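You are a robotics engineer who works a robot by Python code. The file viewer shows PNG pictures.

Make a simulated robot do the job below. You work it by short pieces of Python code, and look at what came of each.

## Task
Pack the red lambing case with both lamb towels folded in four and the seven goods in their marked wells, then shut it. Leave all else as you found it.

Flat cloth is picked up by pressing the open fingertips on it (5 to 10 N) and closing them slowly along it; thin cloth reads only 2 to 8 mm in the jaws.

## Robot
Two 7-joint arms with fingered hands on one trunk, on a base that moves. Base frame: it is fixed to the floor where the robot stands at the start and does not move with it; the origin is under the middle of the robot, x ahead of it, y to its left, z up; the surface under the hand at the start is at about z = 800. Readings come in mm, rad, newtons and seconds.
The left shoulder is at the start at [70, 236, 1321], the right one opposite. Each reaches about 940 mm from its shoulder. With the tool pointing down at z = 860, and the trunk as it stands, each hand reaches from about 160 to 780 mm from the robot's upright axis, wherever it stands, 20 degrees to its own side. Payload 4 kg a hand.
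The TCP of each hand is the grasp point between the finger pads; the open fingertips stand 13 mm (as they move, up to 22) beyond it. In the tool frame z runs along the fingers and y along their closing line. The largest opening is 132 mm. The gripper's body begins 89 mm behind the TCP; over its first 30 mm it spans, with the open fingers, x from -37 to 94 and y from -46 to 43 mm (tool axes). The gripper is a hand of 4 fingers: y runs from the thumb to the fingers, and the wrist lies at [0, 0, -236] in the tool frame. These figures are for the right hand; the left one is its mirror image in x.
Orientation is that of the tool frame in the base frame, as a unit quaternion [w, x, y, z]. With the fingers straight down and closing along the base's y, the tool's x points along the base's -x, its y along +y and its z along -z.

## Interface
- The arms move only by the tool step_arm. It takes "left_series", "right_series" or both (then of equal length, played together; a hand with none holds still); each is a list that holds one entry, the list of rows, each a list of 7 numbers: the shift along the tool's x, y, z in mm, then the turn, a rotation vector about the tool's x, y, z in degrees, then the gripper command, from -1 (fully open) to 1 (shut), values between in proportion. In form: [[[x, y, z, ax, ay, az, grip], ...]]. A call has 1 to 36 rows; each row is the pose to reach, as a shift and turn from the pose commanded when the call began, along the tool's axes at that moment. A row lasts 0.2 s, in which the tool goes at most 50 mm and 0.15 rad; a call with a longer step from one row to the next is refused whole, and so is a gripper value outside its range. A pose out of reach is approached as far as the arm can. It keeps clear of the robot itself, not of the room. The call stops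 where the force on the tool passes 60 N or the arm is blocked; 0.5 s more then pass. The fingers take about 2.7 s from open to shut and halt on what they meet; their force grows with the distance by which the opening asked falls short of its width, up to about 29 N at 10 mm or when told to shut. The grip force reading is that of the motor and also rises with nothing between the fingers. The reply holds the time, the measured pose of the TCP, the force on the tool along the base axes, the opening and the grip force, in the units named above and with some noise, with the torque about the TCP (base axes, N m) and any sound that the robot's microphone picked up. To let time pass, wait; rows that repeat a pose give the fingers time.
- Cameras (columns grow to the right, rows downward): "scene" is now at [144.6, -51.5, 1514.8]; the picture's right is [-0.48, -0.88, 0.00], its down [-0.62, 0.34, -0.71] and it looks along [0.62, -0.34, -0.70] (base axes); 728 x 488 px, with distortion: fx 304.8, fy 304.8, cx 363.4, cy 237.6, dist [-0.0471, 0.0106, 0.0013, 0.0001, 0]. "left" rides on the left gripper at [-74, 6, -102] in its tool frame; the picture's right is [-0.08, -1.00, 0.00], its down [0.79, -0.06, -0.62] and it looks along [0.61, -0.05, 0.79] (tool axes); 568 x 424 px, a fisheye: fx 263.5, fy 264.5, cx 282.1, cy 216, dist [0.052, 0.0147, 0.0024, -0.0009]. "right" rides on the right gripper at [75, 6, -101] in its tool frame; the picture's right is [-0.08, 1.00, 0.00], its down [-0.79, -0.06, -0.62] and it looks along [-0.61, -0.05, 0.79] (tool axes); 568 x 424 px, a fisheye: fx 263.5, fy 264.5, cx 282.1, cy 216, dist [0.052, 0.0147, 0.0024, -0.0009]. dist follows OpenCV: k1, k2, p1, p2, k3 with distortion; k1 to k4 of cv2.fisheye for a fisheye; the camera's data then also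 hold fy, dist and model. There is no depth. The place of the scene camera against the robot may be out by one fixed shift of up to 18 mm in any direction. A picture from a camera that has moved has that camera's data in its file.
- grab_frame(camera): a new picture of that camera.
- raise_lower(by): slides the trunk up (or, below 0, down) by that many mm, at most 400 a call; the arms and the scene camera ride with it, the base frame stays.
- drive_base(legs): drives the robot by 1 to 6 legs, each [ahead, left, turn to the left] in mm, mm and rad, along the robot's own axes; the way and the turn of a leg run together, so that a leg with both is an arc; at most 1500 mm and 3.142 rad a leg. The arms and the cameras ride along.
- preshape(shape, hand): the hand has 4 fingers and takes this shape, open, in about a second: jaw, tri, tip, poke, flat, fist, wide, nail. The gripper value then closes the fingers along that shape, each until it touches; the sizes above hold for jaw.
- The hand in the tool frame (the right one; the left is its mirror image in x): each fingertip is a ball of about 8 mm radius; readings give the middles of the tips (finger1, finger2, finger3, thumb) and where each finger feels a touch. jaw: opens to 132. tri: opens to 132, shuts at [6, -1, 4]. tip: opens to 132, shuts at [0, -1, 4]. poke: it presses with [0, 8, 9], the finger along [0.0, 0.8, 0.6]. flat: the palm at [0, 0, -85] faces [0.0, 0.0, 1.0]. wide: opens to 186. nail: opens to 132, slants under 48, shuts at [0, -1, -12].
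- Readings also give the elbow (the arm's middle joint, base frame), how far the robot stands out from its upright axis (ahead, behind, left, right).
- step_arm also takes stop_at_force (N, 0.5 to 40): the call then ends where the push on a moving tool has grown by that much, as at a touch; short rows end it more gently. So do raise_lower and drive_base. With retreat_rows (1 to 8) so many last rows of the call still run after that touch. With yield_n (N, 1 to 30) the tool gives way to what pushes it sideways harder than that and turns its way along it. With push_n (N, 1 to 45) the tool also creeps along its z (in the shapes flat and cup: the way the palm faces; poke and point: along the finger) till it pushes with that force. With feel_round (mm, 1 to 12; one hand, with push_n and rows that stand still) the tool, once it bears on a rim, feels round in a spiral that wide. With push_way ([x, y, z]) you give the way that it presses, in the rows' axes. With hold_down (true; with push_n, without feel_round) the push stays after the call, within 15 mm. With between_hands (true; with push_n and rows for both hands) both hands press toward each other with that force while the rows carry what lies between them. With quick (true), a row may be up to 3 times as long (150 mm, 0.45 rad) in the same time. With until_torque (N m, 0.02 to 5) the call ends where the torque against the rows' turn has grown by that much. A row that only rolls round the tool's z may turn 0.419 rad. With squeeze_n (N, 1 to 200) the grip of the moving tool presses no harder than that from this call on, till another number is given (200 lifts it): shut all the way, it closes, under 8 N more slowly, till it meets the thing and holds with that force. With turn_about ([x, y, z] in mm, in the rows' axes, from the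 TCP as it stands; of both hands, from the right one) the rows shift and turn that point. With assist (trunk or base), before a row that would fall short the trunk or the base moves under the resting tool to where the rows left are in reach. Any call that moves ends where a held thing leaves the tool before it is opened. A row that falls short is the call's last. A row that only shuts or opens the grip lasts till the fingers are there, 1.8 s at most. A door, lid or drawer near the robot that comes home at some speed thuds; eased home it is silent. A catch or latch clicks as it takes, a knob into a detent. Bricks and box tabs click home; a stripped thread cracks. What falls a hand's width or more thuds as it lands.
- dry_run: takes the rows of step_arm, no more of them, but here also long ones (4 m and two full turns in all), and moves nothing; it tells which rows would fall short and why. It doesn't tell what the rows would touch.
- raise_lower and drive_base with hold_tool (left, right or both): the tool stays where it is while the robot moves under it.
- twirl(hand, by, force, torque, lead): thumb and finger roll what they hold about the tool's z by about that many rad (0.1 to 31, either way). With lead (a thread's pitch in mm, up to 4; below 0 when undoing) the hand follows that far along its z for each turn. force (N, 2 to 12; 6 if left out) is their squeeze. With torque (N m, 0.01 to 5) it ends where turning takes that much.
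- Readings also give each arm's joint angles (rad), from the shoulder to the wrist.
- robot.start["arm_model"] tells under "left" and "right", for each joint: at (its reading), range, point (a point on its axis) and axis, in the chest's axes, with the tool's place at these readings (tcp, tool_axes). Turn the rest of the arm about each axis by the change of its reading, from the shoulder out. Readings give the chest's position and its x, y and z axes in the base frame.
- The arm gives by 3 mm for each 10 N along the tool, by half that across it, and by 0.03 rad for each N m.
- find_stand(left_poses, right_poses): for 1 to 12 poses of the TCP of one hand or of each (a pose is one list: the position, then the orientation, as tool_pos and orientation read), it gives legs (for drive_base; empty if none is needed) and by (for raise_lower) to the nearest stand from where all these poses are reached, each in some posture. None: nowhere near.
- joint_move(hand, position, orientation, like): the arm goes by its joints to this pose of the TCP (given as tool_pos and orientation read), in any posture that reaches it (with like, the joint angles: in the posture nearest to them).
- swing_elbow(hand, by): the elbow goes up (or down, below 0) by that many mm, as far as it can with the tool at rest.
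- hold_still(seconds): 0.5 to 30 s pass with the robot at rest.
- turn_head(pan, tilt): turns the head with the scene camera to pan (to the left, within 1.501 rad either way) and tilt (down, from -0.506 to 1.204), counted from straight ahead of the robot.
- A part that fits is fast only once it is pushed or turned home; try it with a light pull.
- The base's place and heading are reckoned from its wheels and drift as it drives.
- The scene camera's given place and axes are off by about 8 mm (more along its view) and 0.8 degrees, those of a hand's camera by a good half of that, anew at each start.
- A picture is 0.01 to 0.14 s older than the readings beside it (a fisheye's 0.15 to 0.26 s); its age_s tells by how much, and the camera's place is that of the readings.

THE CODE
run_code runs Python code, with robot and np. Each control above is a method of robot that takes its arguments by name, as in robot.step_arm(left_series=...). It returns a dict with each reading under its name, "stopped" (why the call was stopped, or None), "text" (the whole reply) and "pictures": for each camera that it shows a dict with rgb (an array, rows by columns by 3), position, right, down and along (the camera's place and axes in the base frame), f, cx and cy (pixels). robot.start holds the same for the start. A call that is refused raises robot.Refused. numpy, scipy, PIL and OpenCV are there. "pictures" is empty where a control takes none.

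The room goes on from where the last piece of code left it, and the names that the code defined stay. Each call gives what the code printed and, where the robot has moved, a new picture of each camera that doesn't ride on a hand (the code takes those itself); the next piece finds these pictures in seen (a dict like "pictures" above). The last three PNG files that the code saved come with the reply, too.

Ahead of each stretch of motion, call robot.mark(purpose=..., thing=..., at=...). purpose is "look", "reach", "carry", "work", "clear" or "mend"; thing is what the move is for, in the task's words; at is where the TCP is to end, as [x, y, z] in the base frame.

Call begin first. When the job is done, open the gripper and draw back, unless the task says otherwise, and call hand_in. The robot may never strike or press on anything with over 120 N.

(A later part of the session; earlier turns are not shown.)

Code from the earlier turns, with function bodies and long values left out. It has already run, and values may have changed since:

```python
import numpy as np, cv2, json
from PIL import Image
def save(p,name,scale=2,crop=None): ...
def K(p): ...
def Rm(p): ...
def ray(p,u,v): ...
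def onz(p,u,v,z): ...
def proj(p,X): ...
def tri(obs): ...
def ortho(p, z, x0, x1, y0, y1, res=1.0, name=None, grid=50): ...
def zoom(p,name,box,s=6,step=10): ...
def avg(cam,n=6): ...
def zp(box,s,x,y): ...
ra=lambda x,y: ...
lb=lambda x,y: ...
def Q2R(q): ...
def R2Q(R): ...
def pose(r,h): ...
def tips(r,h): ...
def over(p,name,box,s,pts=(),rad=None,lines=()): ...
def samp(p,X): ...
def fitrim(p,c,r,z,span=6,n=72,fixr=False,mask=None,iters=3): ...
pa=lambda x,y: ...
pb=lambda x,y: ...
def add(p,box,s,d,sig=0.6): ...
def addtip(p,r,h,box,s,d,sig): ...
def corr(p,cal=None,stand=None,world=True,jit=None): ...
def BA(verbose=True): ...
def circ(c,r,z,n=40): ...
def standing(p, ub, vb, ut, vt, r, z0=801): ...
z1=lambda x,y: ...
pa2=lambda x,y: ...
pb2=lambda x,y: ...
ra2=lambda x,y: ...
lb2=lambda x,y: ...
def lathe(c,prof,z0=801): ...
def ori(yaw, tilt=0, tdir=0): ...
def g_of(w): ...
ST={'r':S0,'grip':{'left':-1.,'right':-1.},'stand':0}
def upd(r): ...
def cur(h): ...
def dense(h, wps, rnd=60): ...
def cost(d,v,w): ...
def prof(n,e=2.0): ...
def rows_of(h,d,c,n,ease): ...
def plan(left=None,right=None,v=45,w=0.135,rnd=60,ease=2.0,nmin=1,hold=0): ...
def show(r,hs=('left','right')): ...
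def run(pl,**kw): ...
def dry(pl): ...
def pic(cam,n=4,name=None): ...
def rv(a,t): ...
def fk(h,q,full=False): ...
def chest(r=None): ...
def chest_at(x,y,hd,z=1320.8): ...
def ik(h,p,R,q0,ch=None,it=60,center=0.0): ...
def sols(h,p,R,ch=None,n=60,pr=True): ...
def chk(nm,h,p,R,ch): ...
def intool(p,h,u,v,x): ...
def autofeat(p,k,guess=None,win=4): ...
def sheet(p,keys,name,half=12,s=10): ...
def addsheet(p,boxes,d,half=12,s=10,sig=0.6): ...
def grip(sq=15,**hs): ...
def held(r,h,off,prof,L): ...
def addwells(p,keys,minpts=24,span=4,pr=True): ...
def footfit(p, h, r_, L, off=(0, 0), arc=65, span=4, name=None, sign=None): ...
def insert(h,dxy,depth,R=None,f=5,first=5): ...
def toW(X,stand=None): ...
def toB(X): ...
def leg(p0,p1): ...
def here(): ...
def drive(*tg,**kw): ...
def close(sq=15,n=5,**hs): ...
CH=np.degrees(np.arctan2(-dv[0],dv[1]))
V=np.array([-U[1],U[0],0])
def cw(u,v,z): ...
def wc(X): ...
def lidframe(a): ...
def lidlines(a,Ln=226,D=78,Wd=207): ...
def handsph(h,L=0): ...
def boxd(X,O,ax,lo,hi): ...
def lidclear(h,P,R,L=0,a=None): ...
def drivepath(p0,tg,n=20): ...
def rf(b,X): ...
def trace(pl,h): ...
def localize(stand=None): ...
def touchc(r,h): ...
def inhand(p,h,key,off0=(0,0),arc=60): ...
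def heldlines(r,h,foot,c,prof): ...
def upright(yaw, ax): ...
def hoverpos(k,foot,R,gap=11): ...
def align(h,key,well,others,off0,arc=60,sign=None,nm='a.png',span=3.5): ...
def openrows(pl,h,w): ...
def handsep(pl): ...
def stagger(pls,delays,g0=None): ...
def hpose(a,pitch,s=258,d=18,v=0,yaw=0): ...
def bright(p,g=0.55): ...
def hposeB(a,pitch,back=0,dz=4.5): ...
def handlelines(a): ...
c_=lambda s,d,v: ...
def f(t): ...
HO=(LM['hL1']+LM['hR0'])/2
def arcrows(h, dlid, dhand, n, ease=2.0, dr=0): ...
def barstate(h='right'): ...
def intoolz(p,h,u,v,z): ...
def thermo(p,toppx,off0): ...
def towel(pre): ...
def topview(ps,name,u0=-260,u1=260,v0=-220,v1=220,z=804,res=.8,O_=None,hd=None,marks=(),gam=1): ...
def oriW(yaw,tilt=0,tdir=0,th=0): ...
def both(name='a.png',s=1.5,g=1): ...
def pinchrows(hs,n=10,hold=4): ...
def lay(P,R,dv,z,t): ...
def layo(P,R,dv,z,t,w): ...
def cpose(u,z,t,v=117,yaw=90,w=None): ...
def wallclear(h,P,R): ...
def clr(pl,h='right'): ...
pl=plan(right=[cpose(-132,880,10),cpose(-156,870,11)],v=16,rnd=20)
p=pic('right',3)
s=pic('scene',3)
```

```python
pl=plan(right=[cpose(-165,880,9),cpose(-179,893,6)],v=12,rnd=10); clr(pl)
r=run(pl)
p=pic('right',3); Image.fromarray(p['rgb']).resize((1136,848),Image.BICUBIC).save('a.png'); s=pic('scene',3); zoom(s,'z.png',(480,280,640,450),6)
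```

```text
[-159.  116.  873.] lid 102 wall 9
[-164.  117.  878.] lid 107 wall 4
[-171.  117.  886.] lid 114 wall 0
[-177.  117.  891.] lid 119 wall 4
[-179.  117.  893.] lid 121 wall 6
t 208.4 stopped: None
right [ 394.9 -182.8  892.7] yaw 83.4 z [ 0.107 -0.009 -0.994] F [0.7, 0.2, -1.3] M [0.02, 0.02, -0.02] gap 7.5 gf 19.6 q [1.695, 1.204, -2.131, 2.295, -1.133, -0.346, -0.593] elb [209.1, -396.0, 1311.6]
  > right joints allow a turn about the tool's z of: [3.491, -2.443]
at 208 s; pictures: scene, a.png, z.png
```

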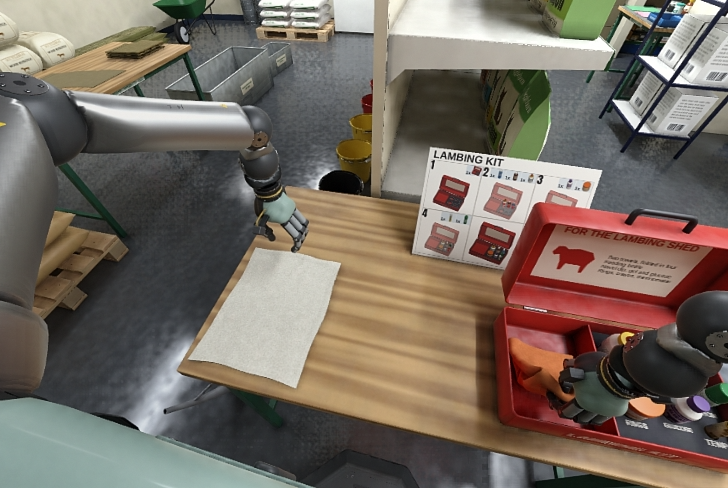

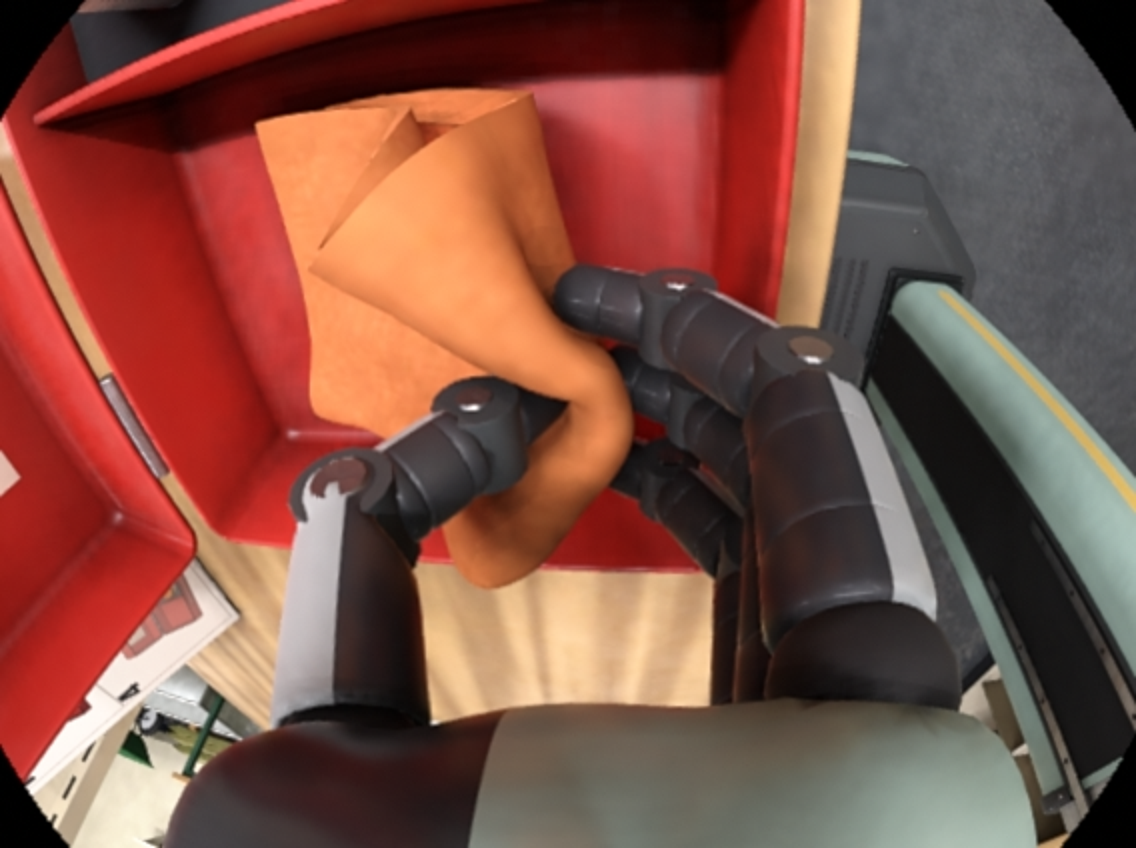

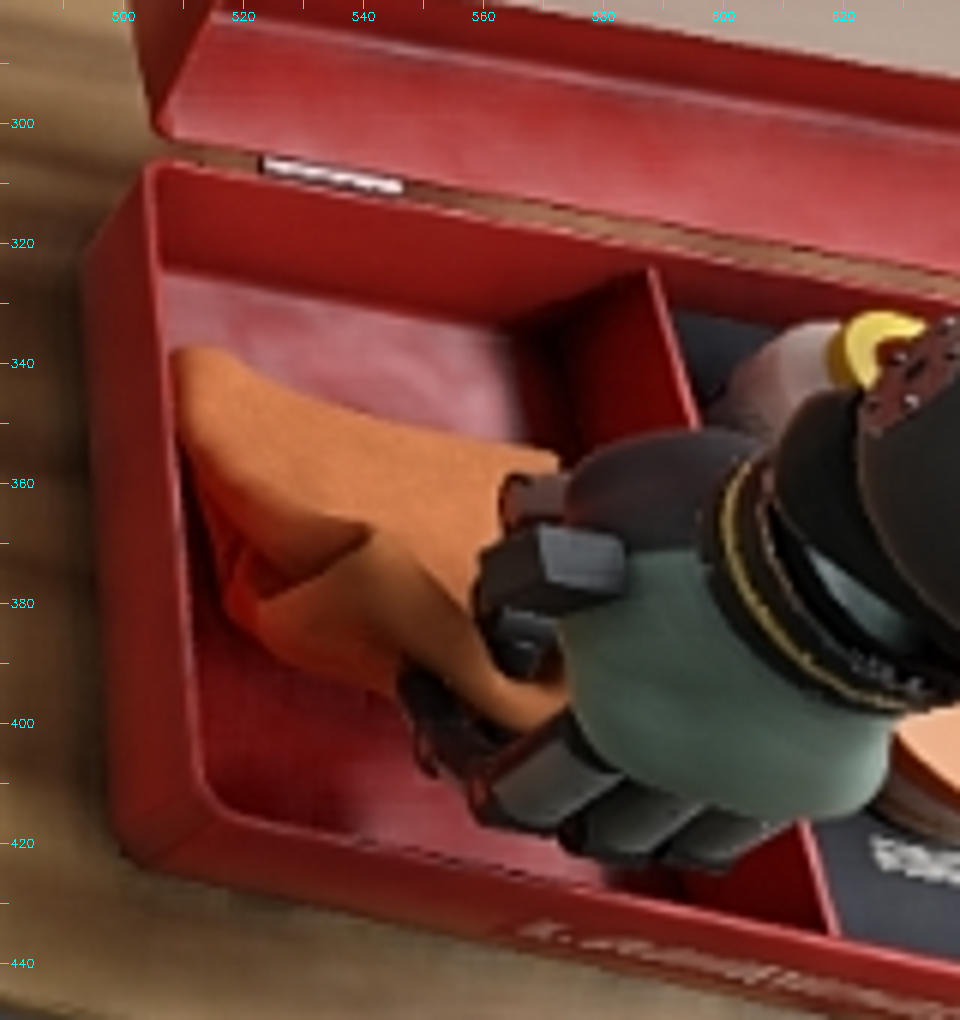

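```python
pl=plan(right=[cpose(-180,895,6,w=26),cpose(-181,900,5,w=46),cpose(-178,925,4,w=54),cpose(-170,965,2,v=125,w=54)],v=22,rnd=10); clr(pl)
robot.mark(purpose='clear',thing='orange lamb towel',at=[float(x) for x in toB(cw(-170,125,965))])
r=run(pl)
p=pic('right',3); Image.fromarray(p['rgb']).resize((1136,848),Image.BICUBIC).save('a.png'); s=pic('scene',3); zoom(s,'z.png',(480,280,640,450),6)
topview([p,s],'t.png',-260,20,-30,240,z=815,res=.45,O_=HO,hd=CH)
```

```text
[-180.  117.  893.] lid 123 wall 6
[-180.  117.  894.] lid 123 wall 6
[-180.  117.  894.] lid 123 wall 7
[-180.  117.  896.] lid 123 wall 9
[-181.  117.  898.] lid 123 wall 11
[-180.  117.  904.] lid 123 wall 15
[-178.  117.  925.] lid 124 wall 33
[-174.  121.  945.] lid 123 wall 53
[-171.  124.  960.] lid 122 wall 69
[-170.  125.  965.] lid 121 wall 74
t 211.0 stopped: None
right [ 406.5 -178.   965.3] yaw 82.9 z [ 0.035 -0.004 -0.999] F [-0.3, 0.1, 0.8] M [-0.01, 0.02, -0.01] gap 52.3 gf 0.1 q [1.883, 1.159, -2.051, 2.325, -1.328, -0.073, -0.468] elb [218.3, -388.9, 1343.2]
  > right joints allow a turn about the tool's z of: [3.491, -2.443]
at 211 s; pictures: scene, a.png, z.png, t.png
```

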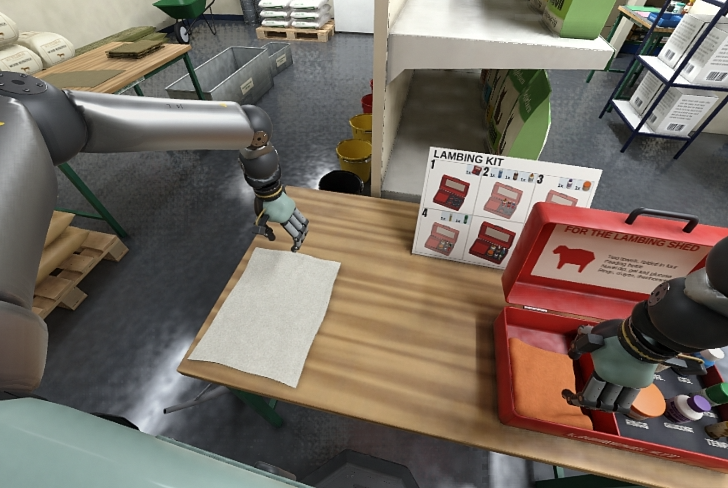

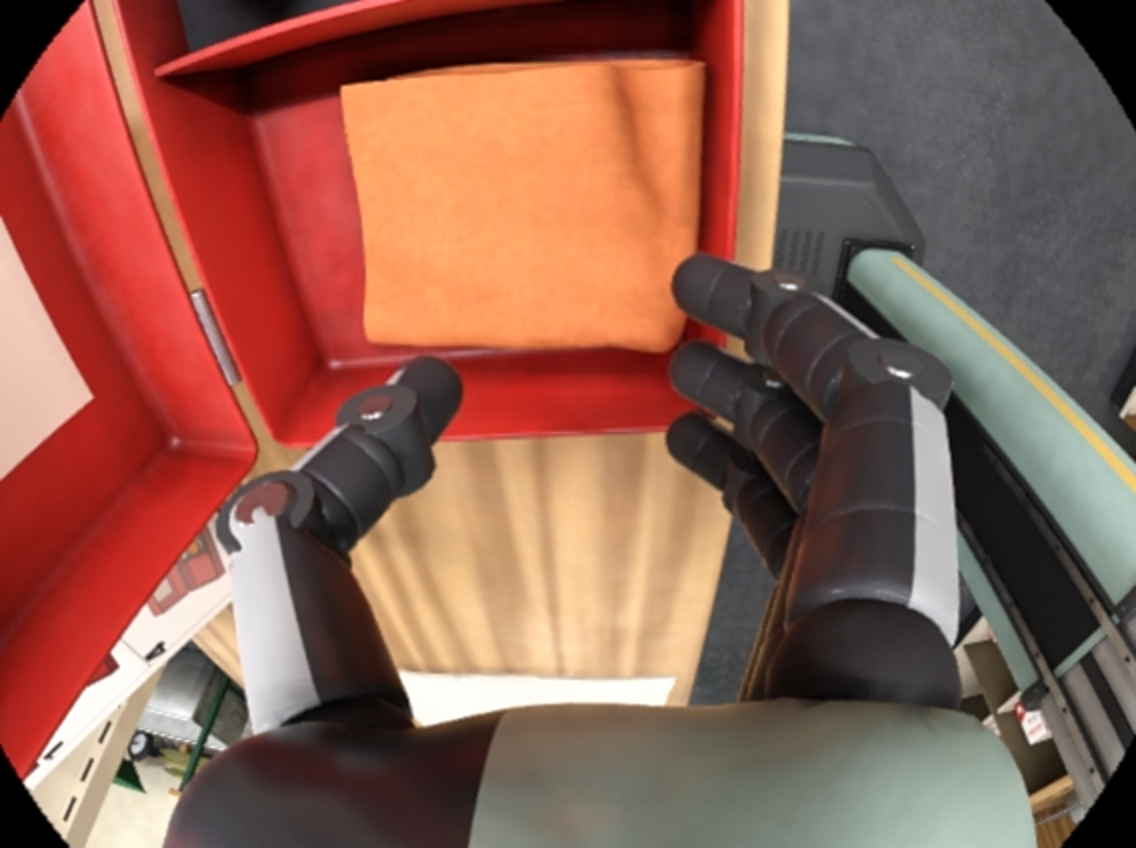

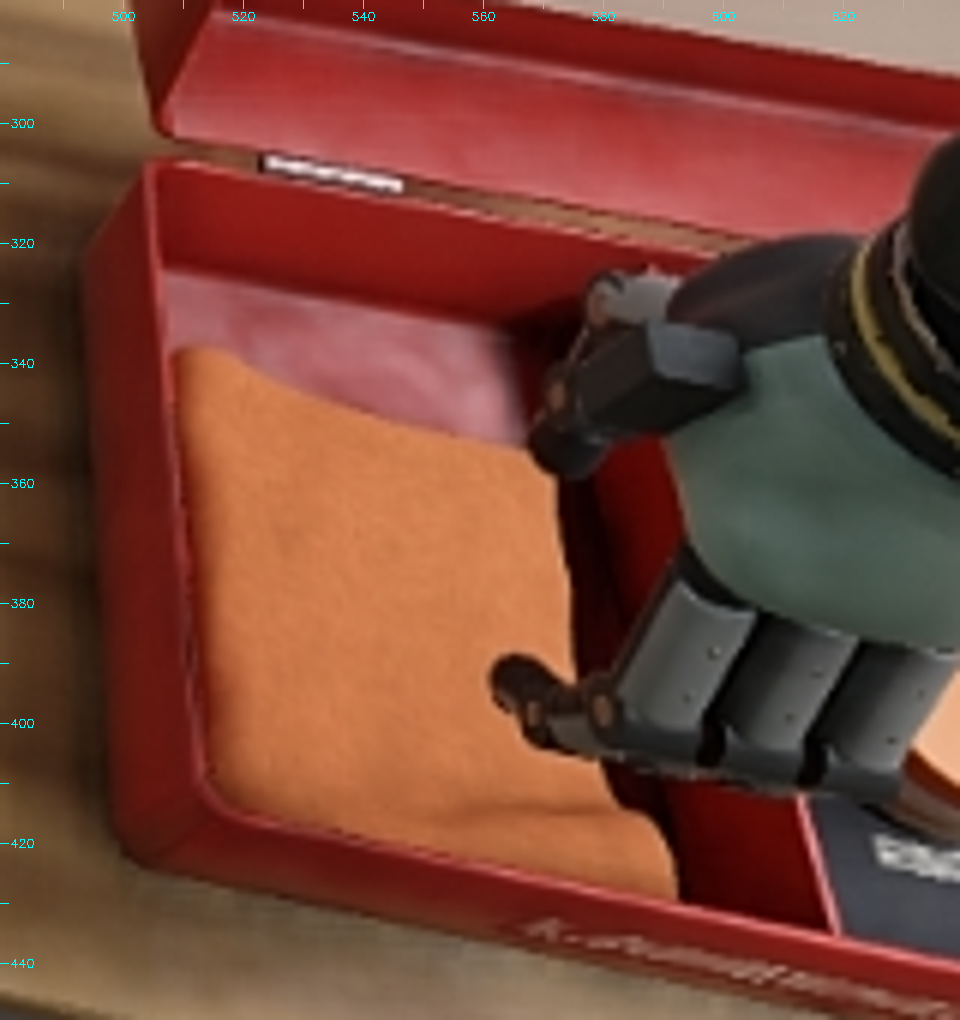

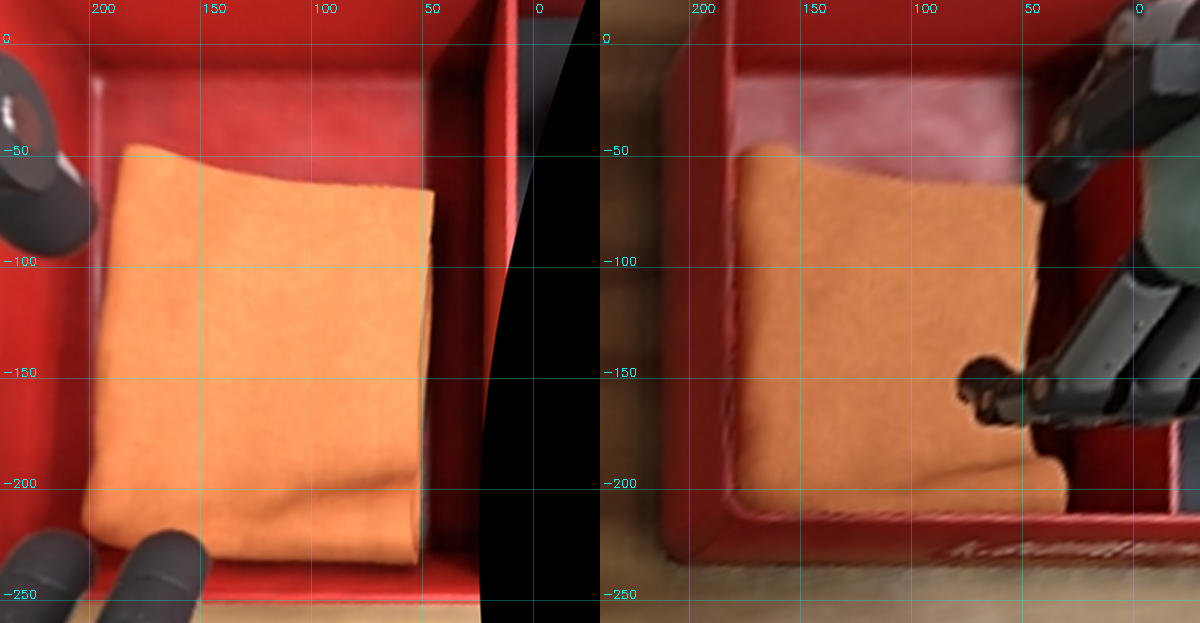

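```python
p=pic('right',8); s=pic('scene',8)
zoom(p,'z.png',(160,15,365,75),7)
qs=corr(s); qr=corr(p)
for nm,a,b in(('top BR corner',(171,43.5),(572,355.5)),('bulge',(335,32),(592,421))):
    X,e=tri([(qr,*a),(qs,*b)]); print(nm,wc(X).round(),e)
print(wc(onz(qr,192,39,809)).round())
im=p['rgb'][20:60,165:290].astype(float); g=im.mean(2); g=np.clip((g-120)*4,0,255).astype(np.uint8); Image.fromarray(g).resize((125*12,40*12),Image.BICUBIC).save('g.png')
```

```text
top BR corner [-71.  46. 827.] [1.3, 1.3]
bulge [-210.   55.  860.] [1.9, 1.9]
[-86.  46. 809.]
at 211 s; pictures: z.png, g.png
```

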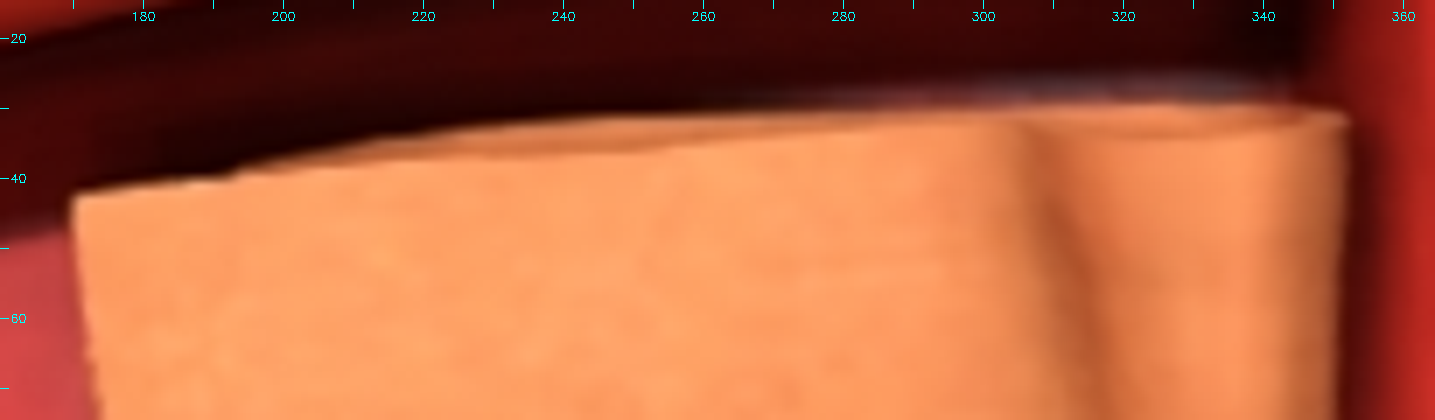

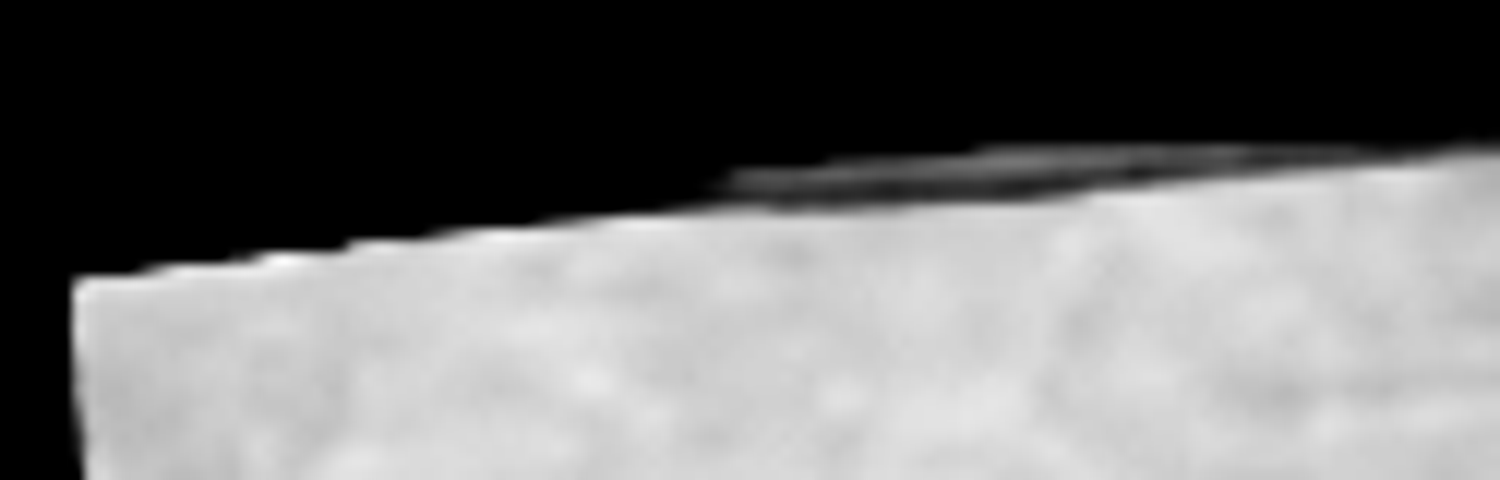

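```python
zoom(s,'z.png',(555,345,605,440),11)
def onv(q,u,v,v0):
    o,d=ray(q,u,v); t=(v0-(o-HO)@V)/(d@V); return wc(o+t*d)
for (a,b),v0 in(((572,356),46),((574,372),47),((575.5,390),50),((580.5,408),52),((582.5,413),52),((588,415),52),((591,420),52),((592.3,428),52)): print(onv(qs,a,b,v0).round())
print(wc(qr['position']),wc(qs['position']))
```

```text
[-70.  46. 827.]
[-104.   47.  823.]
[-141.   50.  819.]
[-178.   52.  826.]
[-188.   52.  829.]
[-195.   52.  846.]
[-204.   52.  851.]
[-218.   52.  850.]
[-178.96440399   53.3946838  1073.89559816] [-402.8569507   446.14920721 1495.5161452 ]
at 211 s; pictures: z.png
```

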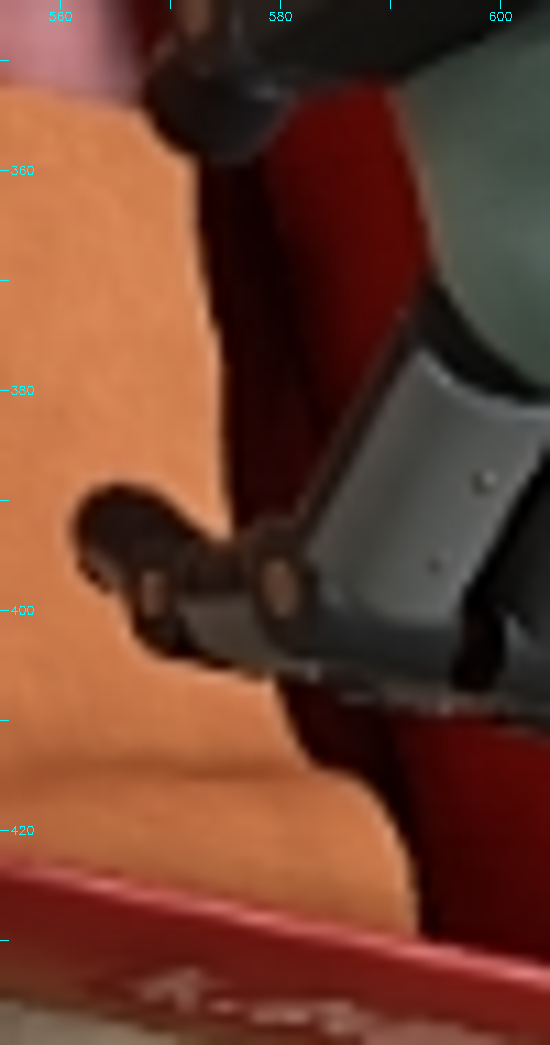

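```python
def cposeT(u,z,v,w): return (toB(cw(u,v,z)),oriW(CH+90,0,0,-1.5),w)
pl=plan(right=[cposeT(-134,890,108,48),cposeT(-132,842,106,48)],v=30,rnd=25); clr(pl)
robot.mark(purpose='mend',thing='orange lamb towel',at=[float(x) for x in toB(cw(-104,106,835))])
r=run(pl,stop_at_force=None) if False else run(pl)
P,R=cur('right'); UB=toB(cw(1,0,0))-toB(cw(0,0,0)); VB=toB(cw(0,1,0))-toB(cw(0,0,0)); g=ST['grip']['right']
rows=[[*map(float,R.T@(UB*a)),0,0,0,g] for a in(0,0,0,0,0,3,9,16,23,27,28)]
r=run({'right_series':[rows]},push_n=3); print(wc(toW(cur('right')[0])))
p=pic('right',3); Image.fromarray(p['rgb']).resize((1136,848),Image.BICUBIC).save('a.png'); s=pic('scene',3); zoom(s,'z.png',(480,280,640,450),6)
```

```text
[-167.  122.  959.] lid 117 wall 70
[-158.  119.  942.] lid 105 wall 59
[-147.  114.  918.] lid 89 wall 47
[-138.  110.  894.] lid 74 wall 38
[-133.  107.  868.] lid 65 wall 36
[-132.  106.  849.] lid 61 wall 29
[-132.  106.  842.] lid 60 wall 28
t 212.6 stopped: None
right [ 442.5 -198.9  843.6] yaw 83.5 z [-0.023  0.001 -1.   ] F [0.1, 0.7, -0.9] M [0.03, 0.01, 0.01] gap 47.7 gf 0.0 q [1.58, 1.004, -2.126, 1.944, -1.068, -0.171, -0.714] elb [272.9, -369.3, 1299.7]
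  > right joints allow a turn about the tool's z of: [3.665, -2.269]
t 215.3 stopped: None
right [ 470.9 -202.3  833.1] yaw 83.5 z [-0.023  0.001 -1.   ] F [-1.3, -0.5, 2.2] M [0.02, 0.04, 0.01] gap 48.3 gf 0.1 q [1.553, 0.942, -2.11, 1.834, -1.051, -0.131, -0.75] elb [290.8, -357.4, 1296.0]
  > right joints allow a turn about the tool's z of: [3.84, -2.269]
[-102.59967444  107.04064048  833.1       ]
at 216 s; pictures: scene, a.png, z.png
```

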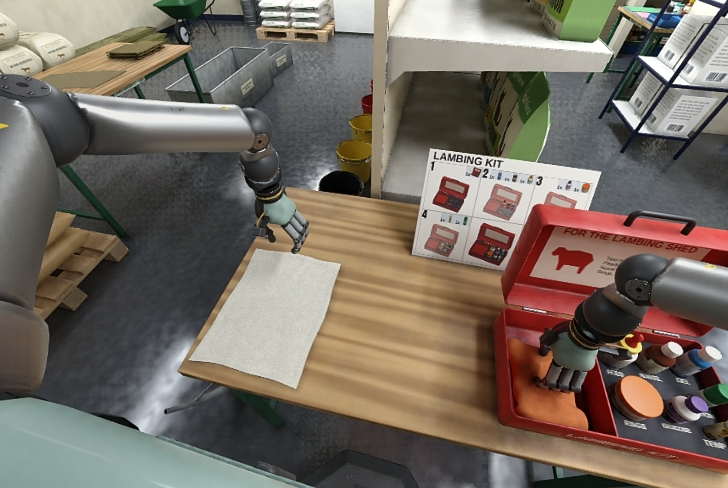

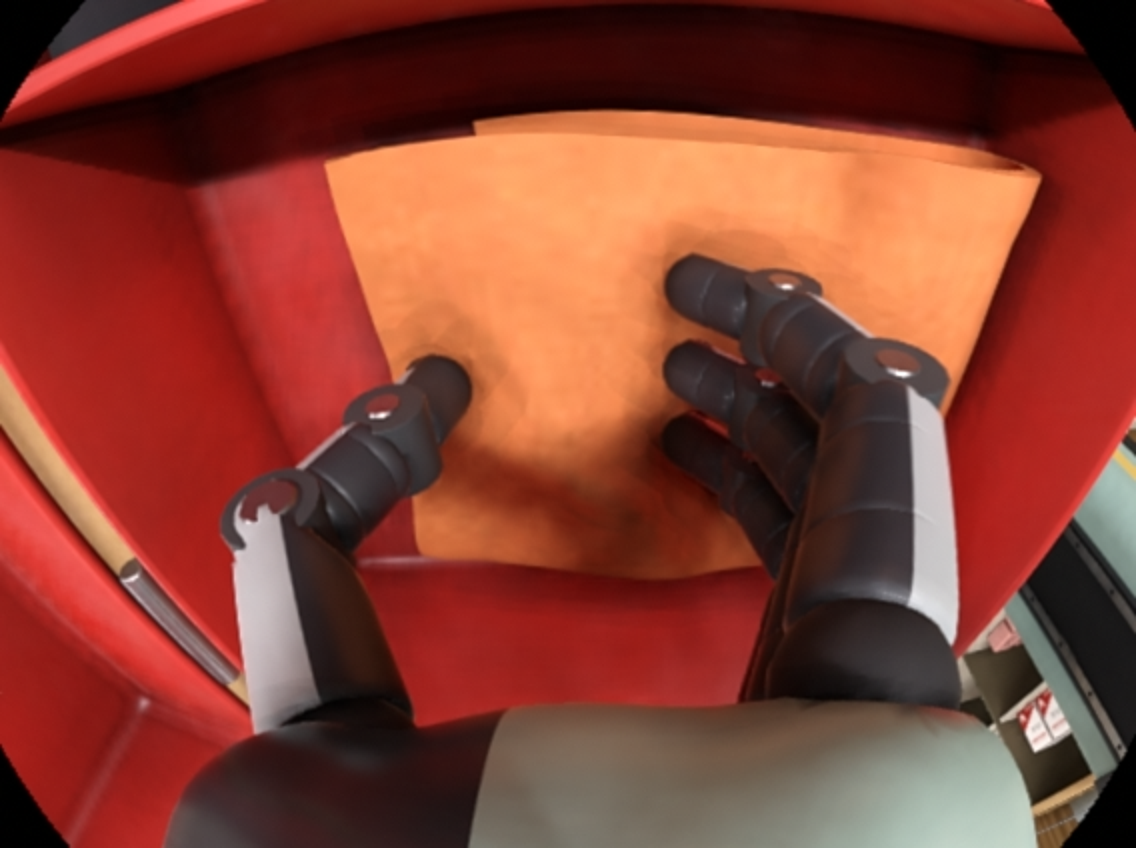

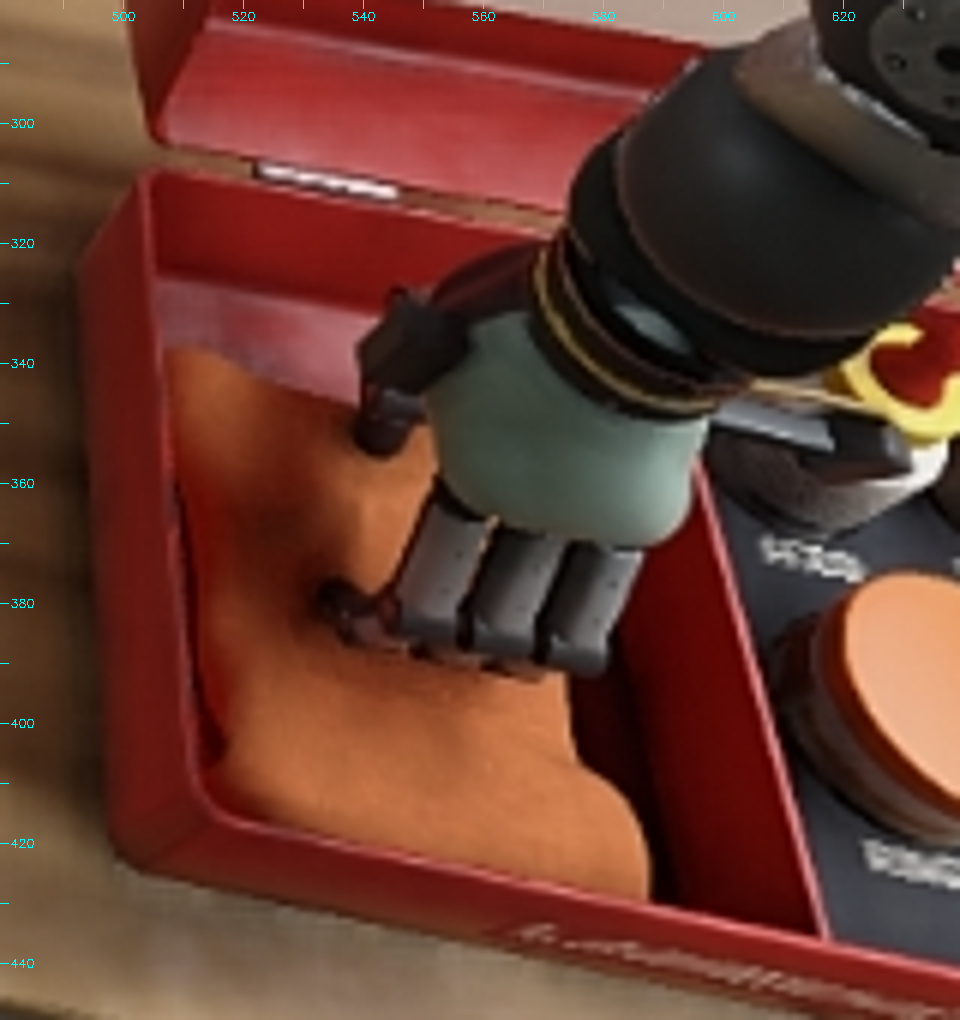

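```python
qs=corr(s); qr=corr(p)
print('top BR',wc(onz(qr,163.5,81.5,819)).round(),'bottom BR',wc(onz(qr,237.5,61,810)).round(),'top BL',wc(onz(qr,210,276,825)).round())
topview([p,s],'t.png',-260,20,-30,240,z=817,res=.45,O_=HO,hd=CH)
zoom(p,'z.png',(400,40,540,130),9)
print(r['text'])
for (a,b),v0 in(((574.5,400),50),((576,407),52),((583,412),52),((587,420),52),((587.5,428),52)): print(onv(qs,a,b,v0).round())
```

```text
top BR [-54.  49. 819.] bottom BR [-89.  47. 810.] top BL [-48. 177. 825.]
time_s: 215.3
left_tool_pos: [705.0, 420.5, 915.3]
left_orientation: [0.013, 0.997, -0.074, -0.004]
left_wrist_force: [0.5, -0.9, -0.5]
left_moment: [0.02, 0.03, -0.01]
left_finger_gap: 53.2
left_gripper_force: 0.0
left_shape: jaw
left_fingertips: [[-23.7, 34.3, 4.8], [0.1, 33.8, 4.8], [22.9, 34.4, 4.9], [-0.4, -36.2, 3.9]]
left_joint angles: [1.754, 0.719, -2.18, 1.419, -1.091, 0.227, 0.712]
left_elbow: [483.5, 571.6, 1347.8]
right_tool_pos: [470.9, -202.3, 833.1]
right_orientation: [-0.008, -0.666, 0.746, 0.008]
right_wrist_force: [-1.3, -0.5, 2.2]
right_moment: [0.02, 0.04, 0.01]
right_finger_gap: 48.3
right_gripper_force: 0.1
right_shape: jaw
right_fingertips: [[22.9, 32.0, 4.6], [-0.3, 33.2, 5.1], [-23.3, 33.7, 4.7], [0.4, -33.5, 3.6]]
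right_joint angles: [1.553, 0.942, -2.11, 1.834, -1.051, -0.131, -0.75]
right_elbow: [290.8, -357.4, 1296.0]
right joints allow a turn about the tool's z of: [3.84, -2.269]
trunk travel left (down, up): [-791.0, 149.0]
robot x, y, heading: [69.0, 183.0, -0.151]
stands out: [644.0, 288.0, 528.0, 583.0]
chest position: [77.9, 181.8, 1314.1]
chest axes: [[0.9888, -0.1491, -0.0035], [0.1491, 0.9888, 0.0], [0.0035, -0.0006, 1.0]]
head pan, tilt: [0.25, 0.85]
[-158.   50.  813.]
[-172.   52.  816.]
[-186.   52.  837.]
[-202.   52.  844.]
[-215.   52.  840.]
at 216 s; pictures: t.png, z.png
```

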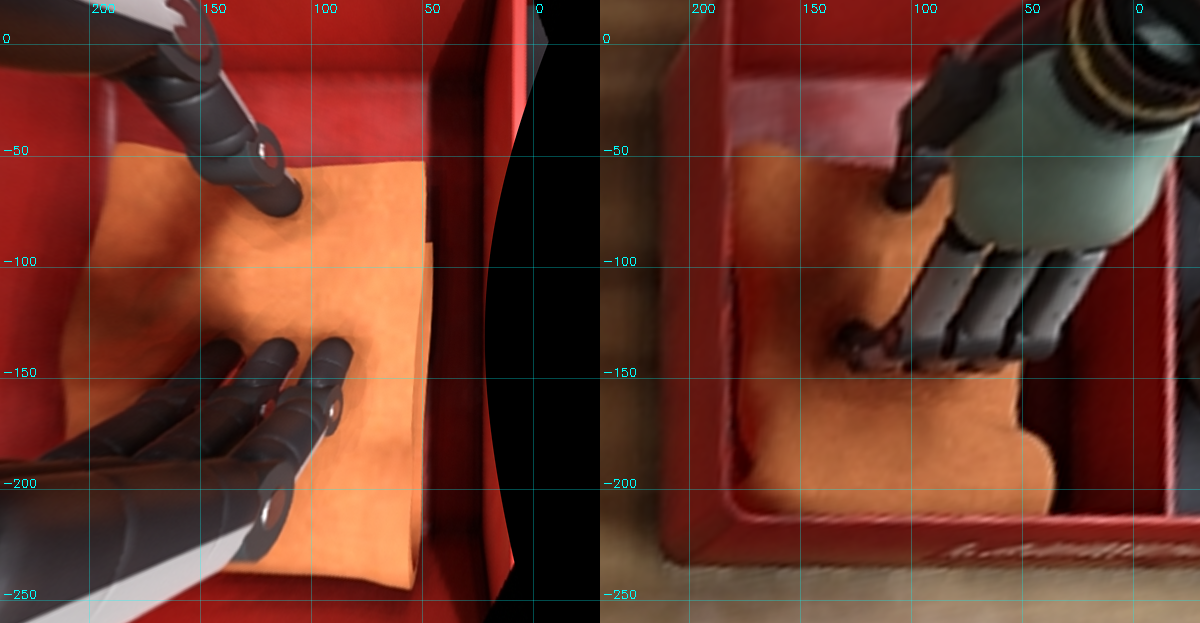

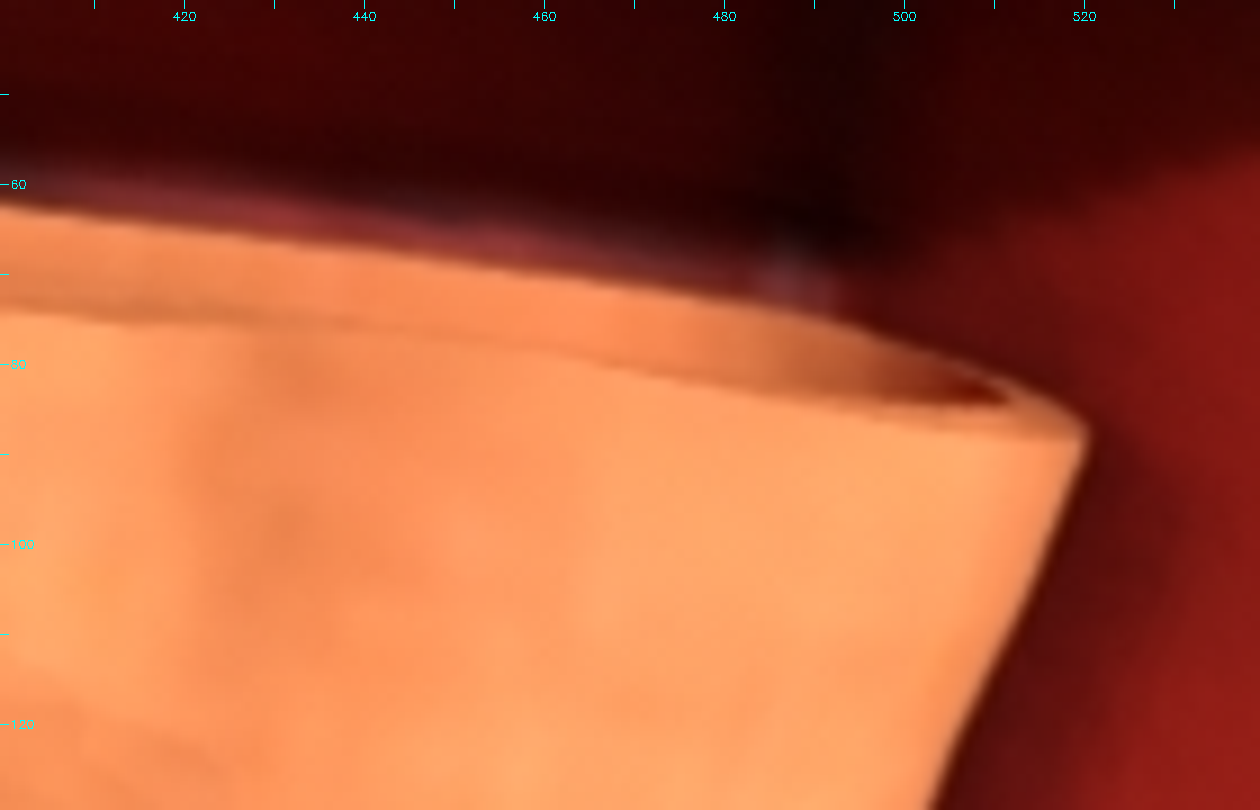

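```python
P,R=cur('right'); g=ST['grip']['right']
rows=[[*map(float,R.T@(-UB*a)),0,0,0,g] for a in(3,8,13,17,19)]
robot.mark(purpose='mend',thing='orange lamb towel',at=[float(x) for x in P-19*UB])
r=run({'right_series':[rows]},push_n=3); print(wc(toW(cur('right')[0])))
p=pic('right',3); Image.fromarray(p['rgb']).resize((1136,848),Image.BICUBIC).save('a.png'); s=pic('scene',3); zoom(s,'z.png',(480,280,640,450),6)
topview([p,s],'t.png',-260,20,-30,240,z=817,res=.45,O_=HO,hd=CH)
```

```text
t 217.2 stopped: None
right [ 451.3 -199.2  832.8] yaw 83.5 z [-0.023  0.001 -1.   ] F [1.3, 0.1, 1.9] M [0.0, 0.03, 0.0] gap 48.5 gf 0.1 q [1.55, 0.981, -2.114, 1.895, -1.051, -0.168, -0.735] elb [276.5, -365.2, 1294.5]
  > right joints allow a turn about the tool's z of: [3.84, -2.269]
[-122.42753726  107.83175106  832.8       ]
at 217 s; pictures: scene, a.png, z.png, t.png
```

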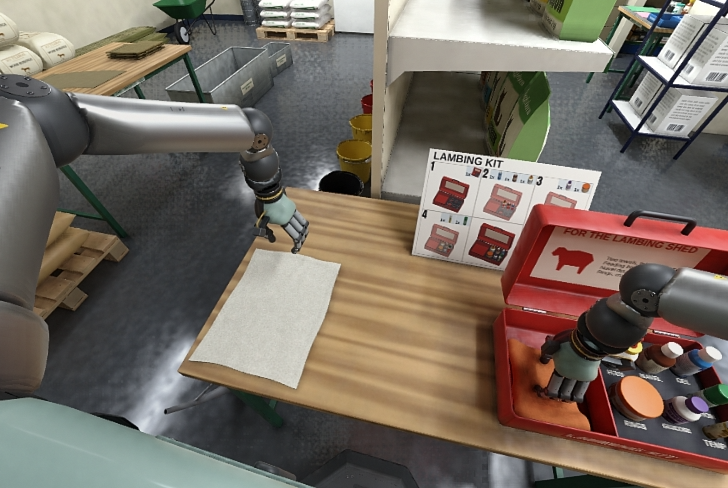

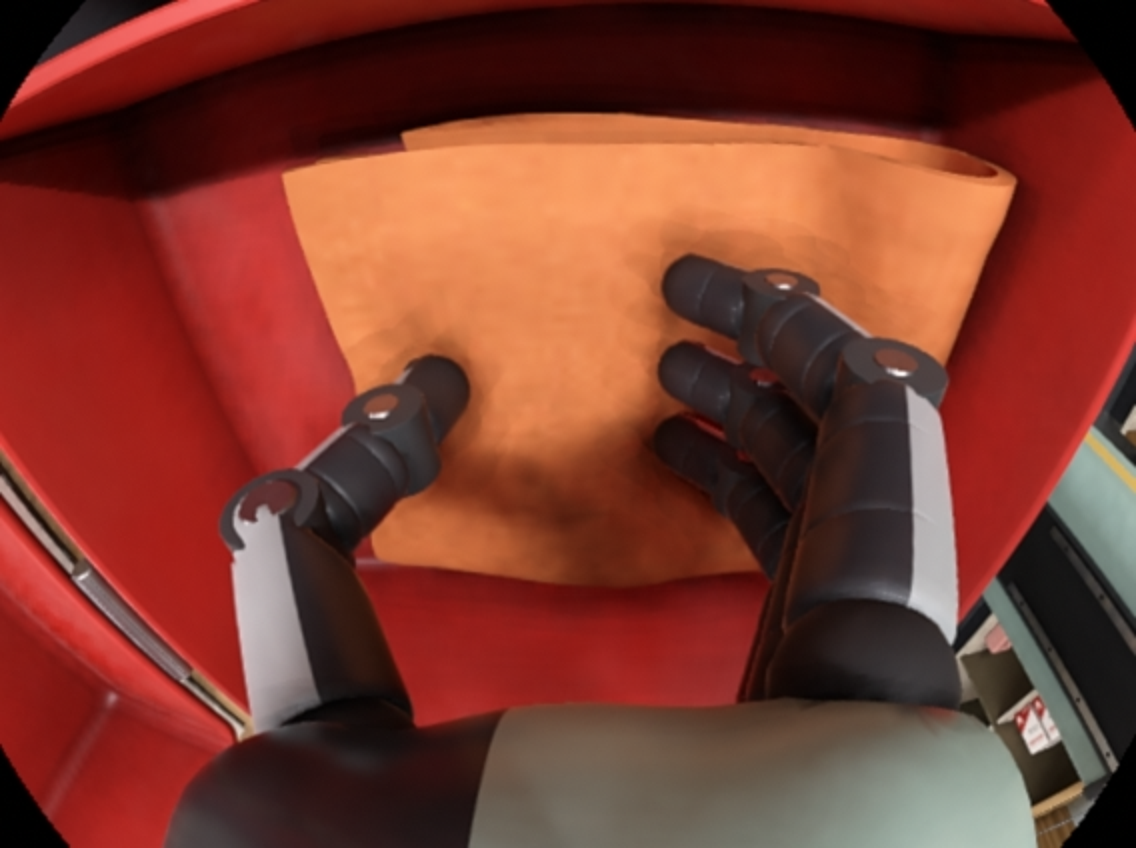

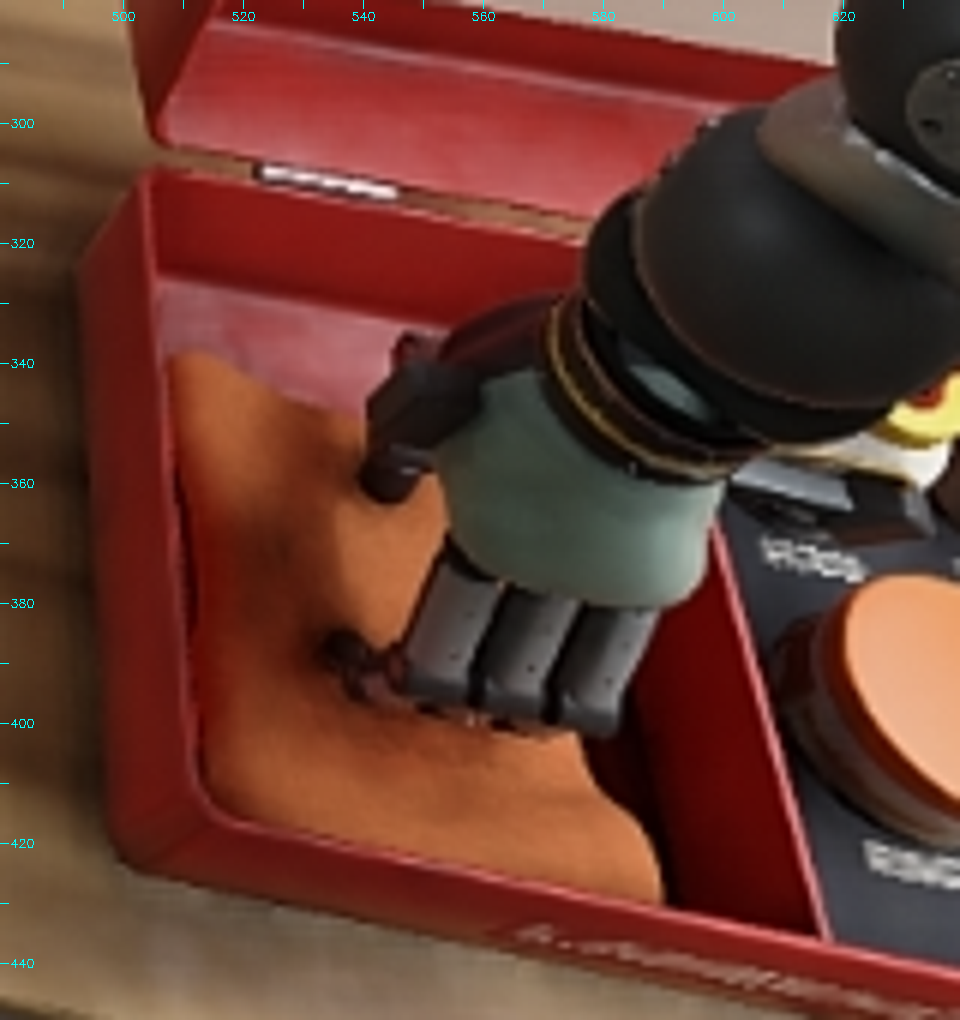

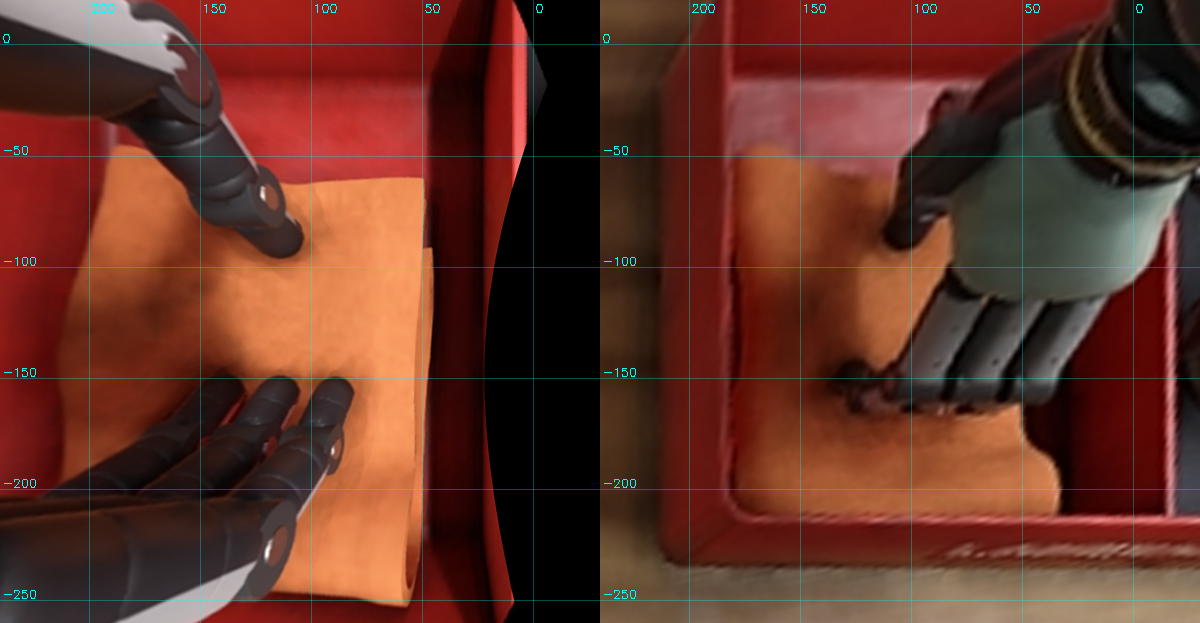

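```python
P,R=cur('right'); g=ST['grip']['right']
print([round(wallclear('right',cw(u,107,833),ori(CH+90)),1) for u in(-140,-145,-150)])
rows=[[*map(float,R.T@(-UB*a)),0,0,0,g] for a in(3,8,14,19,23,24)]
robot.mark(purpose='mend',thing='orange lamb towel',at=[float(x) for x in P-24*UB])
r=run({'right_series':[rows]},push_n=3); print(wc(toW(cur('right')[0])))
p=pic('right',3); Image.fromarray(p['rgb']).resize((1136,848),Image.BICUBIC).save('a.png'); s=pic('scene',3); zoom(s,'z.png',(480,280,640,450),6)
topview([p,s],'t.png',-260,20,-30,240,z=817,res=.45,O_=HO,hd=CH)
```

```text
[np.float64(18.0), np.float64(13.0), np.float64(8.0)]
t 218.7 stopped: None
right [ 428.7 -196.1  832.8] yaw 83.5 z [-0.021  0.003 -1.   ] F [3.6, -1.8, 2.5] M [-0.03, -0.01, 0.02] gap 48.7 gf 0.0 q [1.539, 1.026, -2.119, 1.97, -1.051, -0.215, -0.717] elb [266.2, -371.2, 1291.0]
  > right joints allow a turn about the tool's z of: [3.665, -2.269]
[-145.23489487  108.27270337  832.8       ]
at 219 s; pictures: scene, a.png, z.png, t.png
```

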